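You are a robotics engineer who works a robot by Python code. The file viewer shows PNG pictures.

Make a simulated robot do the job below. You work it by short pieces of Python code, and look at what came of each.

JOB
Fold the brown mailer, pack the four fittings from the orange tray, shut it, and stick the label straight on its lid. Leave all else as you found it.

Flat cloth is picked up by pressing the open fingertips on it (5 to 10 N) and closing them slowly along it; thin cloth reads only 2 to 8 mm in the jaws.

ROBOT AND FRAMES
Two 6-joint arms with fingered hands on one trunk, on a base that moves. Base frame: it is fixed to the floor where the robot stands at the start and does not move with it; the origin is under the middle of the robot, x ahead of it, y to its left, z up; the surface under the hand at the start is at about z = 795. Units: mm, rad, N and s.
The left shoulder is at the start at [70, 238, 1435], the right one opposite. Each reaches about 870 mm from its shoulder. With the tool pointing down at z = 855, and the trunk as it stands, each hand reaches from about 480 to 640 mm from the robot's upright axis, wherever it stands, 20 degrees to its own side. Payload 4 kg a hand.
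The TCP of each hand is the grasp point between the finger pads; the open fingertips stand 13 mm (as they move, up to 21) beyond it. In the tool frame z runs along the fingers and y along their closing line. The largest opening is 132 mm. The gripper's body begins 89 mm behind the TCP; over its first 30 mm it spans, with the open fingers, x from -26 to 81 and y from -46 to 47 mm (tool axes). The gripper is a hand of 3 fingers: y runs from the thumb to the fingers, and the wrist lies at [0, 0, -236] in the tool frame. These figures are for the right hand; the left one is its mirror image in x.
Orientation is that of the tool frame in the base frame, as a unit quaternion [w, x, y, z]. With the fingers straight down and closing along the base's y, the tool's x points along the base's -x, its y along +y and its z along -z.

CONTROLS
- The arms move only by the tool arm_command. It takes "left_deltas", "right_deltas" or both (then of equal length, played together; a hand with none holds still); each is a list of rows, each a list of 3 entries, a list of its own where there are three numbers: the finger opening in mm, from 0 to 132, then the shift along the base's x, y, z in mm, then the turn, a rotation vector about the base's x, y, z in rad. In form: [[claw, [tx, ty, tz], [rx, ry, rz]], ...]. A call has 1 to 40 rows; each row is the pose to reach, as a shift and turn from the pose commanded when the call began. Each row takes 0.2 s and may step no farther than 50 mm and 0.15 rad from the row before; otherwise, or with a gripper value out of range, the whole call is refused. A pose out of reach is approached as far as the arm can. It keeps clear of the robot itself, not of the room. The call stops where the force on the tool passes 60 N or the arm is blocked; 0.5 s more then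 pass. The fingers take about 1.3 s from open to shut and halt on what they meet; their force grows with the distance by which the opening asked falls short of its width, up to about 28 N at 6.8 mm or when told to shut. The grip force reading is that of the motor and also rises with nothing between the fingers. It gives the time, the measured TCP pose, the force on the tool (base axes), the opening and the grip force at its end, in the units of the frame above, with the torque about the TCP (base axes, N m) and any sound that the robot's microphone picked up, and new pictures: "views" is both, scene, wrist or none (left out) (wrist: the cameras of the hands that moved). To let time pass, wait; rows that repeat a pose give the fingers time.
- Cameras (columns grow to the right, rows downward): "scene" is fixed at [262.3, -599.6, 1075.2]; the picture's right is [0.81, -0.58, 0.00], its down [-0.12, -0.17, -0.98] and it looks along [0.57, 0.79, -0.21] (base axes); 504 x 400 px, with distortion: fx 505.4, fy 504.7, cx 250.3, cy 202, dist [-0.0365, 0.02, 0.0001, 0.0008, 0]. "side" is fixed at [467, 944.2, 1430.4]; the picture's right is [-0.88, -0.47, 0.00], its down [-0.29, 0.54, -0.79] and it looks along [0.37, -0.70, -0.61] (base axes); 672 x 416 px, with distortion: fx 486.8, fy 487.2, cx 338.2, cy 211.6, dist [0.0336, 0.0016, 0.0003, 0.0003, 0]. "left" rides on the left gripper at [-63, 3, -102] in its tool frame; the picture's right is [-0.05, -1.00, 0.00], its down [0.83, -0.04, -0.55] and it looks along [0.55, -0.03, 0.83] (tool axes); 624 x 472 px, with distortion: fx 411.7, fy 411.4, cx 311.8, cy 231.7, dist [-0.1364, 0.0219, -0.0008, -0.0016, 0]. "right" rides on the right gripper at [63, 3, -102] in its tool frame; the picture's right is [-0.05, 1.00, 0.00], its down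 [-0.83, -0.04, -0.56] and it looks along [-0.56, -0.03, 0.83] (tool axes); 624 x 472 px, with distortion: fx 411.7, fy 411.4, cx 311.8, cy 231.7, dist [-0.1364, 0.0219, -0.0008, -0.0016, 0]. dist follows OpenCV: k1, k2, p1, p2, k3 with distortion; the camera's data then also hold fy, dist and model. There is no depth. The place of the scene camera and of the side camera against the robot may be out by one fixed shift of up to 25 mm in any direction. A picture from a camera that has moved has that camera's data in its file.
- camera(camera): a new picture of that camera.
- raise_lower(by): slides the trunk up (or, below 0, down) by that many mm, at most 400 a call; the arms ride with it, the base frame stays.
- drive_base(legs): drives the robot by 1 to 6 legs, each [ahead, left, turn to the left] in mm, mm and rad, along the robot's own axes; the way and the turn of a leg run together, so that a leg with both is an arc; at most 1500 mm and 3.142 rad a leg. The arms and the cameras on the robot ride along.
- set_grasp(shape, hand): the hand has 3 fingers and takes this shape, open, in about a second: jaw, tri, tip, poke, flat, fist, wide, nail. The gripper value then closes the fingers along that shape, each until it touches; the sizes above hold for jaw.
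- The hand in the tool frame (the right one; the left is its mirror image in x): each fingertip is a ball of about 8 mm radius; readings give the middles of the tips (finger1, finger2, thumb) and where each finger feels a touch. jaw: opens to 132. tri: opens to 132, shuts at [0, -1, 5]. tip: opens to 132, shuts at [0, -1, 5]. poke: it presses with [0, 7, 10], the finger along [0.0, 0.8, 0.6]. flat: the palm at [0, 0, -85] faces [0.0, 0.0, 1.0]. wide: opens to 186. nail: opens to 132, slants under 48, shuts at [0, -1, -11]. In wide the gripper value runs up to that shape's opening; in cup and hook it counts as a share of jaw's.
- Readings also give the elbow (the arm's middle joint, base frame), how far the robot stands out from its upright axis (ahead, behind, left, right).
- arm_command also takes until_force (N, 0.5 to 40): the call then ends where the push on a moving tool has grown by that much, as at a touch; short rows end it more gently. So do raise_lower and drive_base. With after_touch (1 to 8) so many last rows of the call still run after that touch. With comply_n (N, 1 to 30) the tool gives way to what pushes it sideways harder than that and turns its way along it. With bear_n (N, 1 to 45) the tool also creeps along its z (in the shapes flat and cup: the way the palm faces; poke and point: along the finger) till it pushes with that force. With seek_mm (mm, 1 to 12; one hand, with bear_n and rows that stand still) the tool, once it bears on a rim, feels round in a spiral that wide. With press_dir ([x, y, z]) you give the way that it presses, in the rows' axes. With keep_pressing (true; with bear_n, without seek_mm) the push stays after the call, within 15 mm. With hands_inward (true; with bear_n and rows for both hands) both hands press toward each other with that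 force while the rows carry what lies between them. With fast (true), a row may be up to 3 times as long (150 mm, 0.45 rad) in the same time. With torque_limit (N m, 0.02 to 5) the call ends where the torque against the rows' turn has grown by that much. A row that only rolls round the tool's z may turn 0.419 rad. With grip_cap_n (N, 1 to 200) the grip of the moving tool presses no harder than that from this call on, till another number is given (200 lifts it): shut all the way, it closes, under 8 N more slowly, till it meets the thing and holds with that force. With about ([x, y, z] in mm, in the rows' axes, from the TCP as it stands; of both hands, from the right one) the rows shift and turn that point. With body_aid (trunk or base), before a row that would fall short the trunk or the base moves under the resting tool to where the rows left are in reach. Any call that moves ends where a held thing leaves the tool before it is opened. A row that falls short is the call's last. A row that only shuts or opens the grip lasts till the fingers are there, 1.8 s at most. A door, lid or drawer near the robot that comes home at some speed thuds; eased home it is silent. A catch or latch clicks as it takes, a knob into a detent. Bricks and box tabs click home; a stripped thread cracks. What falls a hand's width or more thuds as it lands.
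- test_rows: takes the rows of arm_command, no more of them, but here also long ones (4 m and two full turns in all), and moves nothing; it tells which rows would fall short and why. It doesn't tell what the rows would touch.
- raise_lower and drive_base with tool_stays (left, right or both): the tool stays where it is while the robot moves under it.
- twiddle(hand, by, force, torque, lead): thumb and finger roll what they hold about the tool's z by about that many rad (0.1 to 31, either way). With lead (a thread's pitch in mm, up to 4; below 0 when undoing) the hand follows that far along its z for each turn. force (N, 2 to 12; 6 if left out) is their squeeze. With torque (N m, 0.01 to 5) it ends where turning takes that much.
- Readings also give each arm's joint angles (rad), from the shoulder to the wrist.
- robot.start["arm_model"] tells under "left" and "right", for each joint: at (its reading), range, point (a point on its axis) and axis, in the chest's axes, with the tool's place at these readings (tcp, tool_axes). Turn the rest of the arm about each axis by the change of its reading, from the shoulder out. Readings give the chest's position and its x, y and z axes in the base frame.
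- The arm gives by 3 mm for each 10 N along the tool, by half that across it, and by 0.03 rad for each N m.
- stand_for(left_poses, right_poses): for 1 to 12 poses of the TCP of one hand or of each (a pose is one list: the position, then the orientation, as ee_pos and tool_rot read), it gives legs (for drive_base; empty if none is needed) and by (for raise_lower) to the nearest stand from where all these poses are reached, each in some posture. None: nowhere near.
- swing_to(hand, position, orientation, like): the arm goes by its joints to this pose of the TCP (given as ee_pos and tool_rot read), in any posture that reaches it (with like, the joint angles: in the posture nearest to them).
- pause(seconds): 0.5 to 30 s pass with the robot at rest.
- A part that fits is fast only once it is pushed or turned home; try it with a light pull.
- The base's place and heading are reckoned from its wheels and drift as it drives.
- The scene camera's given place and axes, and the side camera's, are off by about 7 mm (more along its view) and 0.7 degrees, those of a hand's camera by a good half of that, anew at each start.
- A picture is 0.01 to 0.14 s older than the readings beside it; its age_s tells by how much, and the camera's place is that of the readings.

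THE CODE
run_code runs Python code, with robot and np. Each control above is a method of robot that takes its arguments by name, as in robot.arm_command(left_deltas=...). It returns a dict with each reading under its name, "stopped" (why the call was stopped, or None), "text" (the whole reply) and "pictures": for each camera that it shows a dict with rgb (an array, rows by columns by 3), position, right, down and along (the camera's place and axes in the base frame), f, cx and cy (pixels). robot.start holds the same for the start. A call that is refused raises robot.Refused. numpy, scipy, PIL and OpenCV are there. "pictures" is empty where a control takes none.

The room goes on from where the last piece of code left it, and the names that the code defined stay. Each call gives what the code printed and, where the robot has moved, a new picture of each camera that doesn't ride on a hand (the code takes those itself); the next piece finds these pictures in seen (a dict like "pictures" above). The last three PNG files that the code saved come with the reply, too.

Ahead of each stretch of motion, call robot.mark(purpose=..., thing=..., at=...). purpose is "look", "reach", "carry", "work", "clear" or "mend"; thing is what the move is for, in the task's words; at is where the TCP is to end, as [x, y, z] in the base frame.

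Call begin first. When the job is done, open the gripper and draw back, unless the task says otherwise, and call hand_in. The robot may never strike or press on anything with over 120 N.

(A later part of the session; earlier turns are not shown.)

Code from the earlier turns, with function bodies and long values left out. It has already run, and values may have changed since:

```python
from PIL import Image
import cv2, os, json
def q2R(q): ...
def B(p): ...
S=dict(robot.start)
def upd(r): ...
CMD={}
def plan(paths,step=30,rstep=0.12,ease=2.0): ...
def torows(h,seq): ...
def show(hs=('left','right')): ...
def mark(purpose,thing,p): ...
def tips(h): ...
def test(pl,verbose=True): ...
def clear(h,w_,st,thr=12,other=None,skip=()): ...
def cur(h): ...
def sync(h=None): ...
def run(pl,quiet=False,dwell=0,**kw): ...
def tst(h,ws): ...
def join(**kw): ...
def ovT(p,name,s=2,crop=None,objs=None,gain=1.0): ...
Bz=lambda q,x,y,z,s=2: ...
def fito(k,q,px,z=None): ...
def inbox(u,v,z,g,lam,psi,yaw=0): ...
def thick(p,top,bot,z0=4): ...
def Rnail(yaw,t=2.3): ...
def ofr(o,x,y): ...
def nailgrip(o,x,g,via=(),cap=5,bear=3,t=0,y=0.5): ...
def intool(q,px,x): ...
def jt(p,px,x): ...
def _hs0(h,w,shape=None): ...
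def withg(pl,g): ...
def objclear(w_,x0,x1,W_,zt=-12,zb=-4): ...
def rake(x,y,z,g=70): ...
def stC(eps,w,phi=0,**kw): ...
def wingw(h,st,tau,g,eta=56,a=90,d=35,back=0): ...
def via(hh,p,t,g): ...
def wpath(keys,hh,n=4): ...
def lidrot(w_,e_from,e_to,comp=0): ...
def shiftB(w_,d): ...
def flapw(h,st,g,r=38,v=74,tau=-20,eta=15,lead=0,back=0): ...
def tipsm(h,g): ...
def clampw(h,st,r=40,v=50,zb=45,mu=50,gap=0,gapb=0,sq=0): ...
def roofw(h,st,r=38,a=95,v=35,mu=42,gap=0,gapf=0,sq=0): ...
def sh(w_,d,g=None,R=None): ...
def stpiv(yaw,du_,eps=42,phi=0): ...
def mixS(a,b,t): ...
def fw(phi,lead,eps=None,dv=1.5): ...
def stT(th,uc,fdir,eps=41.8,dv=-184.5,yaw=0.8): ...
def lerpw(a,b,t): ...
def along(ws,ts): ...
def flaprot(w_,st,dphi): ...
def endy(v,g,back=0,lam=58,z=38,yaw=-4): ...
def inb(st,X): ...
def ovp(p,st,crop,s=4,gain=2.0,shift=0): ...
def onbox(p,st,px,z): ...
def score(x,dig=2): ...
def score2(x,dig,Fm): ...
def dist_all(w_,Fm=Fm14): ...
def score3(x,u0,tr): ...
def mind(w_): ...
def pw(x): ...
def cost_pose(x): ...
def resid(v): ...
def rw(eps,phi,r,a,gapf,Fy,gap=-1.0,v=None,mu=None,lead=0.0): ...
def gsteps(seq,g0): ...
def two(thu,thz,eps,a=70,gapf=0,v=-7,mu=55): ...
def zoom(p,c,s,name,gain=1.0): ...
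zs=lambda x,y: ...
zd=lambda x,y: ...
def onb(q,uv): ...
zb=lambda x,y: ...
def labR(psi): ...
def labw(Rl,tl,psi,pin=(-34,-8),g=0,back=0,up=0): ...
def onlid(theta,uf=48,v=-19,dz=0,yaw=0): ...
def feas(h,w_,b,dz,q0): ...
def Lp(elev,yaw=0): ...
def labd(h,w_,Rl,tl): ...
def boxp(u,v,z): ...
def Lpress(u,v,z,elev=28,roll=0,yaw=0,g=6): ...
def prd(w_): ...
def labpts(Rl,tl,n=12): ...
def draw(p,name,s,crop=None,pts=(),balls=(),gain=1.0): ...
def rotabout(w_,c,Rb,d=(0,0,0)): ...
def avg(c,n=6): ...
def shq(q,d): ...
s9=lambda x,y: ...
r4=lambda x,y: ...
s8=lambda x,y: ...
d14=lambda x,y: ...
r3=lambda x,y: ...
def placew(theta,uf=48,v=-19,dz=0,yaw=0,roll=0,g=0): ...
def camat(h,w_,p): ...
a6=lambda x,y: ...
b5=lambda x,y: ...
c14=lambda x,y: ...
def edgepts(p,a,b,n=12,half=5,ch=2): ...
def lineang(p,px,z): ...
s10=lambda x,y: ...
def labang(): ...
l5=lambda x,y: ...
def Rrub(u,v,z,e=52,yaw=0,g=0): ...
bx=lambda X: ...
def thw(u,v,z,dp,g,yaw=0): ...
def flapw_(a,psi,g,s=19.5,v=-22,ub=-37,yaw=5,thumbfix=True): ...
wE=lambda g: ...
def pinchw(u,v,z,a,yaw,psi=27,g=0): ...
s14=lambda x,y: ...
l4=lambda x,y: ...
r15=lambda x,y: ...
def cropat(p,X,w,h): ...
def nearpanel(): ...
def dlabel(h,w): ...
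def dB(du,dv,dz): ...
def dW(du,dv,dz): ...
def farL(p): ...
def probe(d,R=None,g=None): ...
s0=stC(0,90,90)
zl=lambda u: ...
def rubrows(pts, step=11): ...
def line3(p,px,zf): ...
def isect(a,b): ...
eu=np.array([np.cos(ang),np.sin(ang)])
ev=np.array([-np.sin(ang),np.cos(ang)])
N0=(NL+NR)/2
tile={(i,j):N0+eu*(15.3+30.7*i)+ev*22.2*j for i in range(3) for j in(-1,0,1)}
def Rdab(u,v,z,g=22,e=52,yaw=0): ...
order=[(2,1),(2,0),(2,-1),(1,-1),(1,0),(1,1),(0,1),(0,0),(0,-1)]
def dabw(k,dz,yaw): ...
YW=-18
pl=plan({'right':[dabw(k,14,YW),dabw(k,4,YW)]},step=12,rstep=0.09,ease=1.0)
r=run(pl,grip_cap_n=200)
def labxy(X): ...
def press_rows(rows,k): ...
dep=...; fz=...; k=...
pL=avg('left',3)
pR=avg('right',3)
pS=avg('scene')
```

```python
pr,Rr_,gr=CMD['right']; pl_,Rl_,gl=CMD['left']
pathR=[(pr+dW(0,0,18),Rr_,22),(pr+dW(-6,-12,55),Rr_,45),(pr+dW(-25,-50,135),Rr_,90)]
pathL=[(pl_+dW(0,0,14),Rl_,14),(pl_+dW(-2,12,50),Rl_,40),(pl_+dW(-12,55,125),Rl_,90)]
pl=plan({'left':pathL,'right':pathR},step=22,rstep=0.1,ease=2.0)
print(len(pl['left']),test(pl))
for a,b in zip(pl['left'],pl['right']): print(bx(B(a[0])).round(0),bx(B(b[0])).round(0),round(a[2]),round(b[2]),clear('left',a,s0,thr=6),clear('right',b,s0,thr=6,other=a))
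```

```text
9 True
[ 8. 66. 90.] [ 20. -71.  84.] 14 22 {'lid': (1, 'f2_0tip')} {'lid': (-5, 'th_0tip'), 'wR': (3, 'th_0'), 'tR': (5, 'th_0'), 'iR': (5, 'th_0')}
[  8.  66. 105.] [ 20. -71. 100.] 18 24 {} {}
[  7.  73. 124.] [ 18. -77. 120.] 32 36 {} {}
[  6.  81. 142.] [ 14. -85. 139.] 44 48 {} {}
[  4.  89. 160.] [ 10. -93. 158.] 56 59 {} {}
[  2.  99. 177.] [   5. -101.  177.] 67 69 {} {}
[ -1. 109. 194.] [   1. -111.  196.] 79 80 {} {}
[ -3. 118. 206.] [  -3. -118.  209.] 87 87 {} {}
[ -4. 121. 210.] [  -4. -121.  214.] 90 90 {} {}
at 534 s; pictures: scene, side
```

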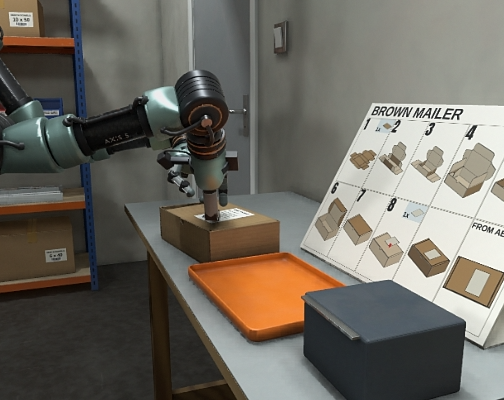

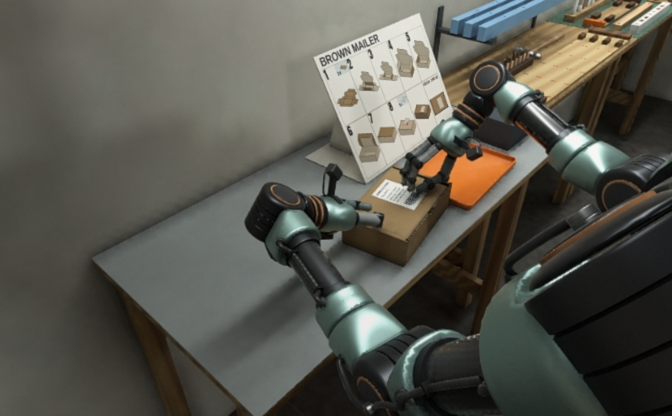

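```python
mark('clear','brown mailer',B(pathL[-1][0]))
r=run({'left':[(pl_+dW(0,0,5),Rl_,14),(pl_+dW(0,0,14),Rl_,14),(pl_+dW(0,2,22),Rl_,18)]})
assert not r.get('left_touch') and np.linalg.norm(r['left_contact_force'])<2.5
pl=plan({'left':pathL[1:],'right':pathR},step=22,rstep=0.1,ease=2.0)
mark('clear','label',B(pathR[-1][0]))
r=run(pl)
pL=avg('left'); pR=avg('right')
draw(pL,'l0.png',1.5); draw(pR,'r0.png',1.5); pS=avg('scene'); draw(pS,'s.png',7,(150,170,290,270),gain=1.1)
```

```text
stopped: None {'right_touch': [None, None, [-4.9, -18.8, 12.5]]}
t 535.4
left B [  75.7 -109.1  101.6] cmd [  74.9 -109.5  107.2] z [-0.04 -0.88 -0.48] F [ 0.2 -0.1  1. ] w 18.5 gf 0.0
t 538.3
left B [ 64.8 -55.1 210. ] cmd [ 65.4 -56.  210.2] z [-0.04 -0.88 -0.47] F [-0.2  0.8 -0.5] w 88.7 gf 0.0
right B [  50.2 -299.1  208.9] cmd [  53.4 -297.4  213.9] z [ 0.21  0.58 -0.79] F [-0.7 -0.  -0.1] w 89.0 gf 0.1
at 538 s; pictures: scene, side, l0.png, r0.png, s.png
```

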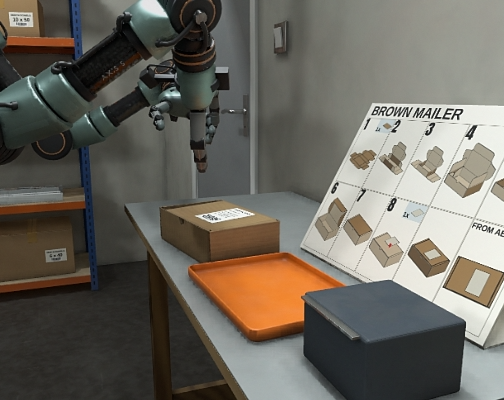

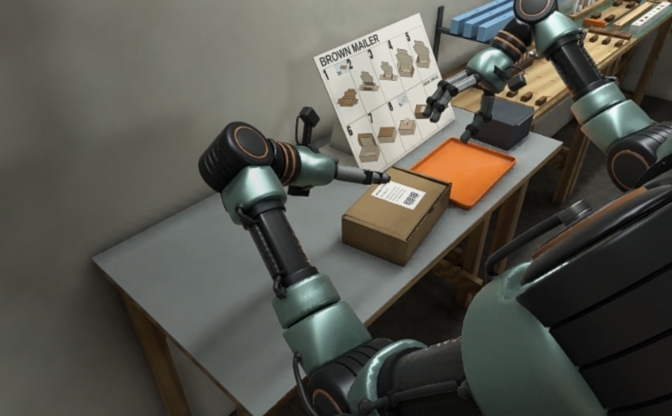

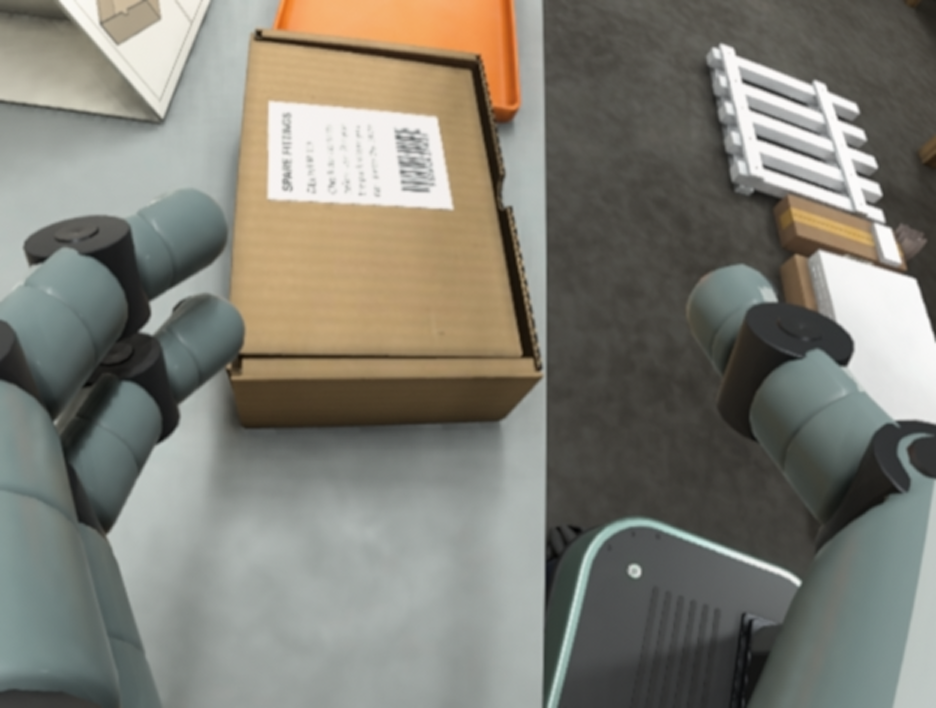

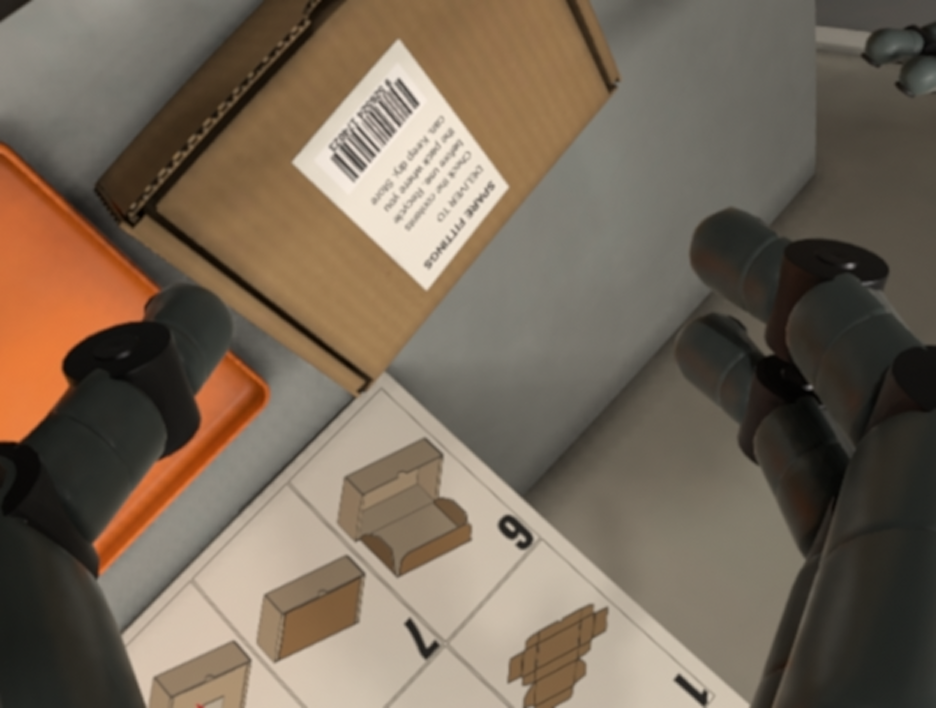

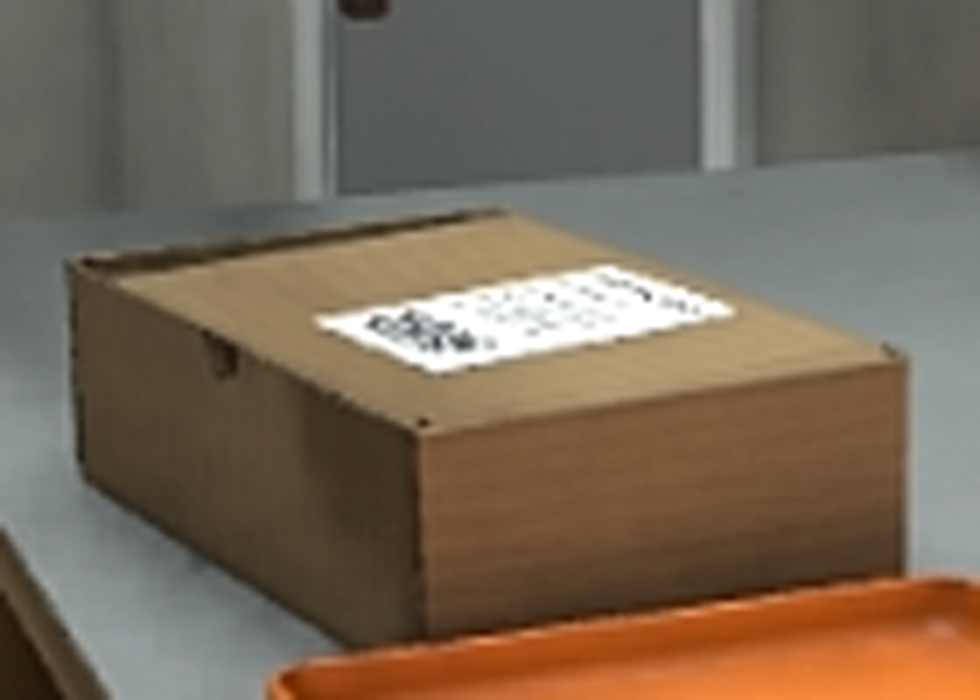

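```python
draw(pL,'l.png',4,(135,10,385,295),gain=1.15); draw(pR,'r.png',3,(50,0,430,290),gain=1.5)
print('L hinge',lineang(pL,edgepts(pL,r15(249,60),r15(231,280),16,3),65))
print('L far',lineang(pL,edgepts(pL,r15(268.5,108),r15(267.5,193),12,2.5),64.7))
print('L near',lineang(pL,edgepts(pL,r15(438,122),r15(452,203),12,2.5),62.7))
print('L left',lineang(pL,edgepts(pL,r15(278,200),r15(442,208),14,2.5),63.7),'L right',lineang(pL,edgepts(pL,r15(278,102),r15(428,115),14,2.5),63.7))
print('R hinge',lineang(pR,edgepts(pR,r15(405,352),r15(595,115),16,3),65))
print('R far',lineang(pR,edgepts(pR,r15(433,283),r15(503,195),12,2.5),64.7),'R near',lineang(pR,edgepts(pR,r15(300,153),r15(392,47),12,2.5),62.7))
out=[]
for c in ('scene','side'):
    a=np.asarray(robot.start['pictures'][c]['rgb']); b=np.asarray(avg(c)['rgb'])
    crop=(180,90,504,400) if c=='scene' else (290,0,590,280)
    ims=[cv2.resize(x[crop[1]:crop[3],crop[0]:crop[2]],(486,456),interpolation=cv2.INTER_CUBIC) for x in (a,b)]
    d=np.clip(np.abs(ims[0].astype(int)-ims[1].astype(int))*3,0,255).astype(np.uint8)
    out.append(np.hstack(ims+[d]))
Image.fromarray(np.vstack(out)).save('cmp.png')
```

```text
L hinge (array([ 99. , -17.6]), np.float64(15.64), np.float64(0.16))
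L far (array([ 88.4, -32.3]), np.float64(17.68), np.float64(0.12))
L near (array([  0.4, -59.8]), np.float64(17.35), np.float64(0.07))
L left (array([ 36.1, -15.2]), np.float64(15.96), np.float64(0.18)) L right (array([ 55.6, -79.1]), np.float64(15.27), np.float64(0.1))
R hinge (array([ 92.7, -15.3]), np.float64(15.87), np.float64(0.09))
R far (array([ 84.9, -34.2]), np.float64(17.57), np.float64(0.07)) R near (array([ -4.1, -62.4]), np.float64(17.6), np.float64(0.03))
at 538 s; pictures: l.png, r.png, cmp.png
```

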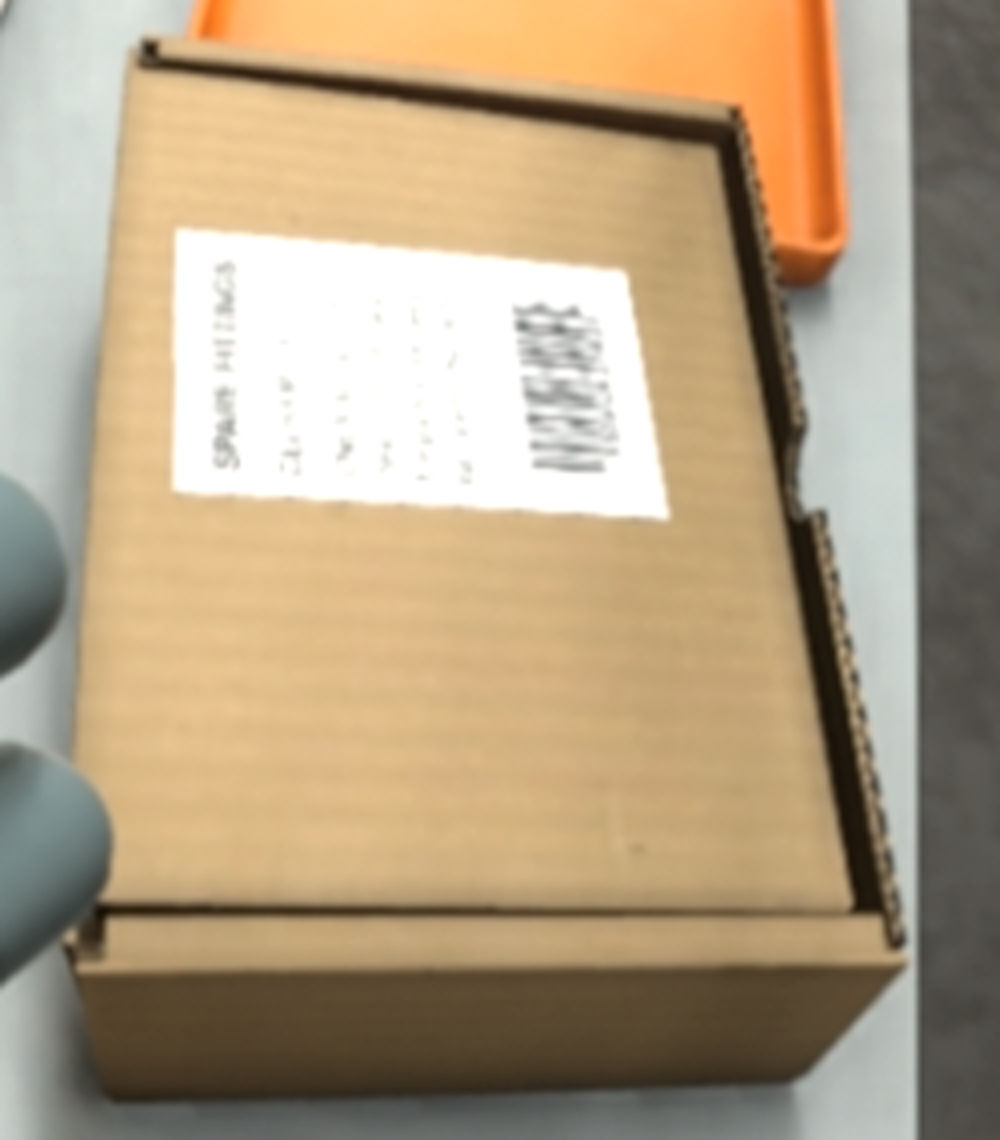

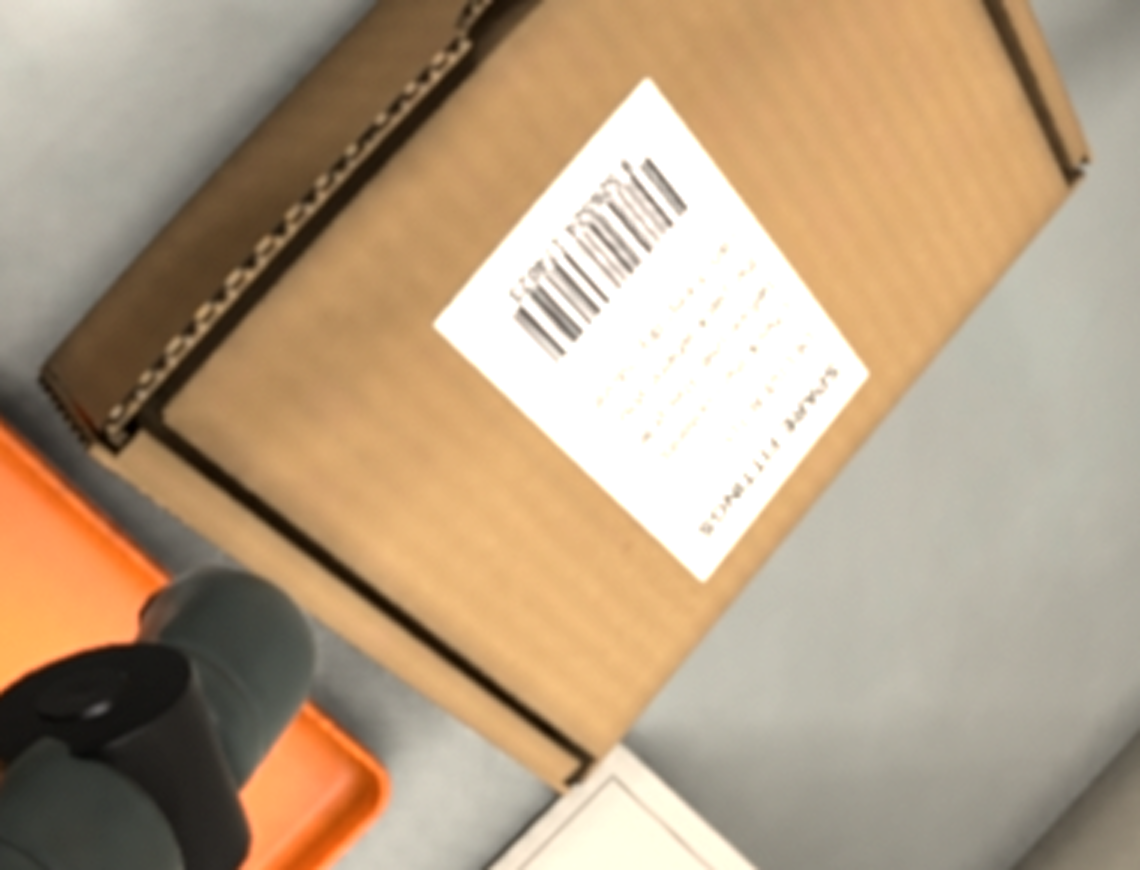

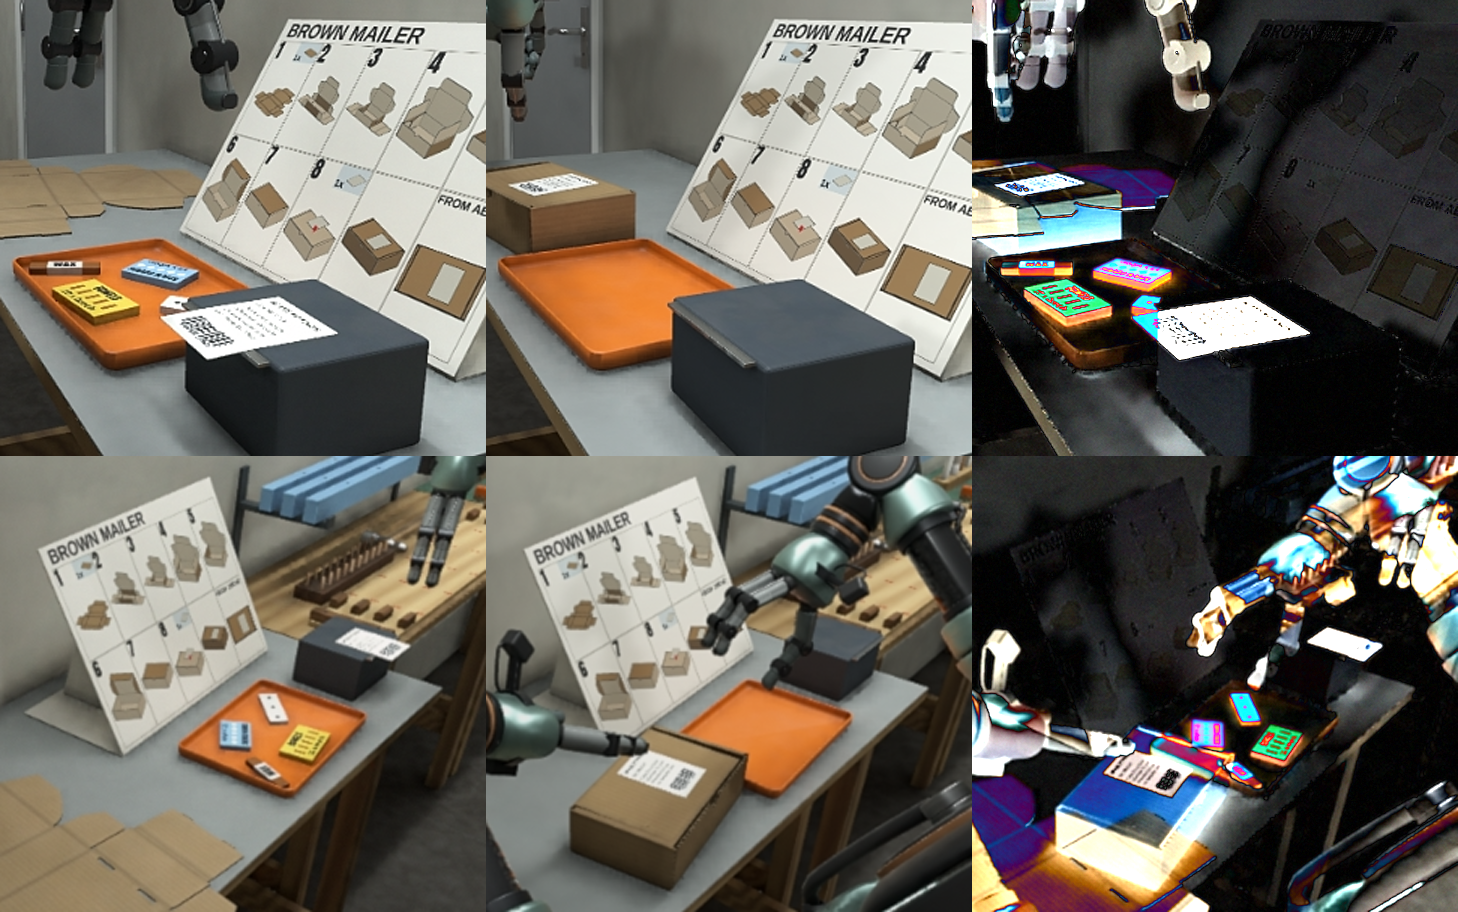

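```python
robot.pause(seconds=5)
pL2=avg('left'); pR2=avg('right')
print('R hinge',lineang(pR2,edgepts(pR2,r15(405,352),r15(595,115),16,3),65))
print('R far',lineang(pR2,edgepts(pR2,r15(433,283),r15(503,195),12,2.5),64.7),'R near',lineang(pR2,edgepts(pR2,r15(300,153),r15(392,47),12,2.5),62.7))
print('L near',lineang(pL2,edgepts(pL2,r15(438,122),r15(452,203),12,2.5),62.7))
pS=avg('scene',10); draw(pS,'s.png',8,(150,185,290,270),gain=1.1); pD=avg('side',10); draw(pD,'d.png',8,(335,155,460,275),gain=1.3)
```

```text
R hinge (array([ 92.8, -15.6]), np.float64(15.72), np.float64(0.12))
R far (array([ 85.2, -34.5]), np.float64(17.56), np.float64(0.04)) R near (array([ -3.7, -62.6]), np.float64(17.61), np.float64(0.02))
L near (array([  0.4, -59.7]), np.float64(17.62), np.float64(0.06))
at 543 s; pictures: scene, side, s.png, d.png
```

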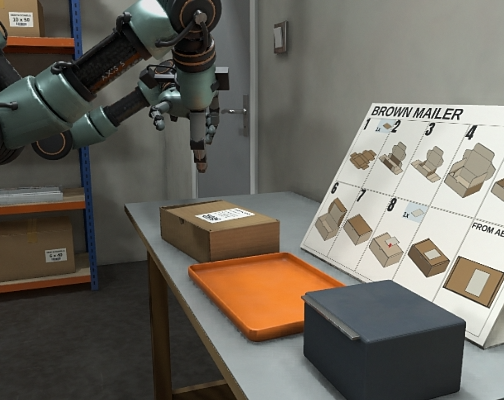

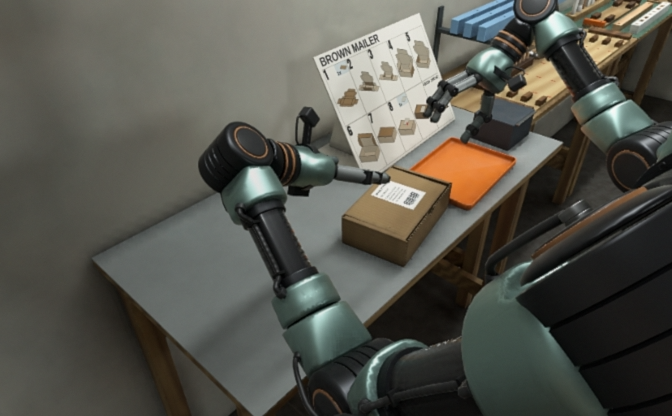

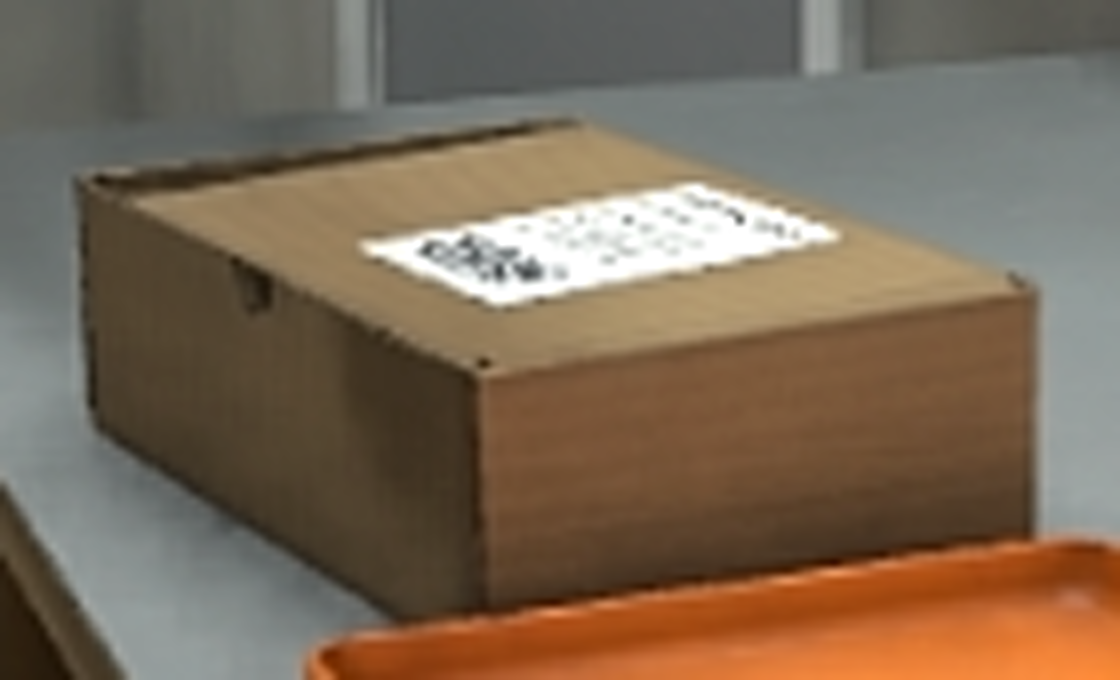

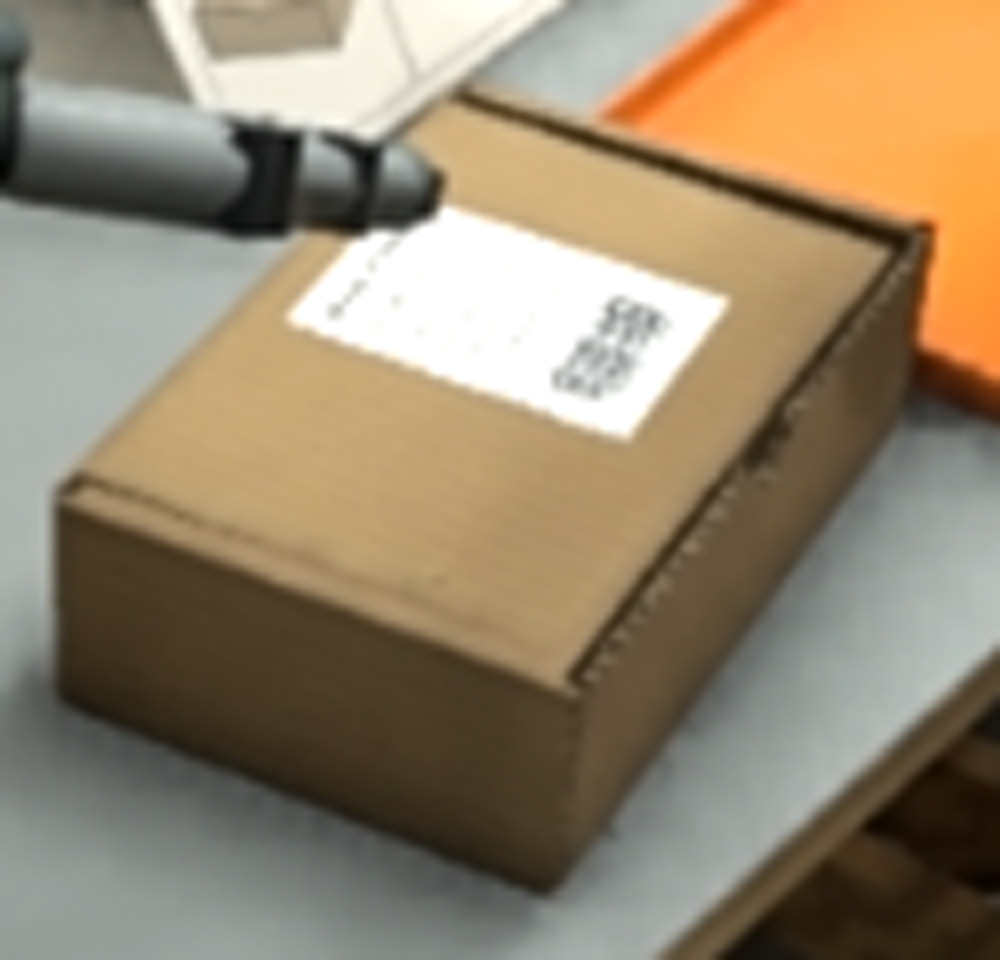

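Request:
hand_in()

```text
Handed in.
```

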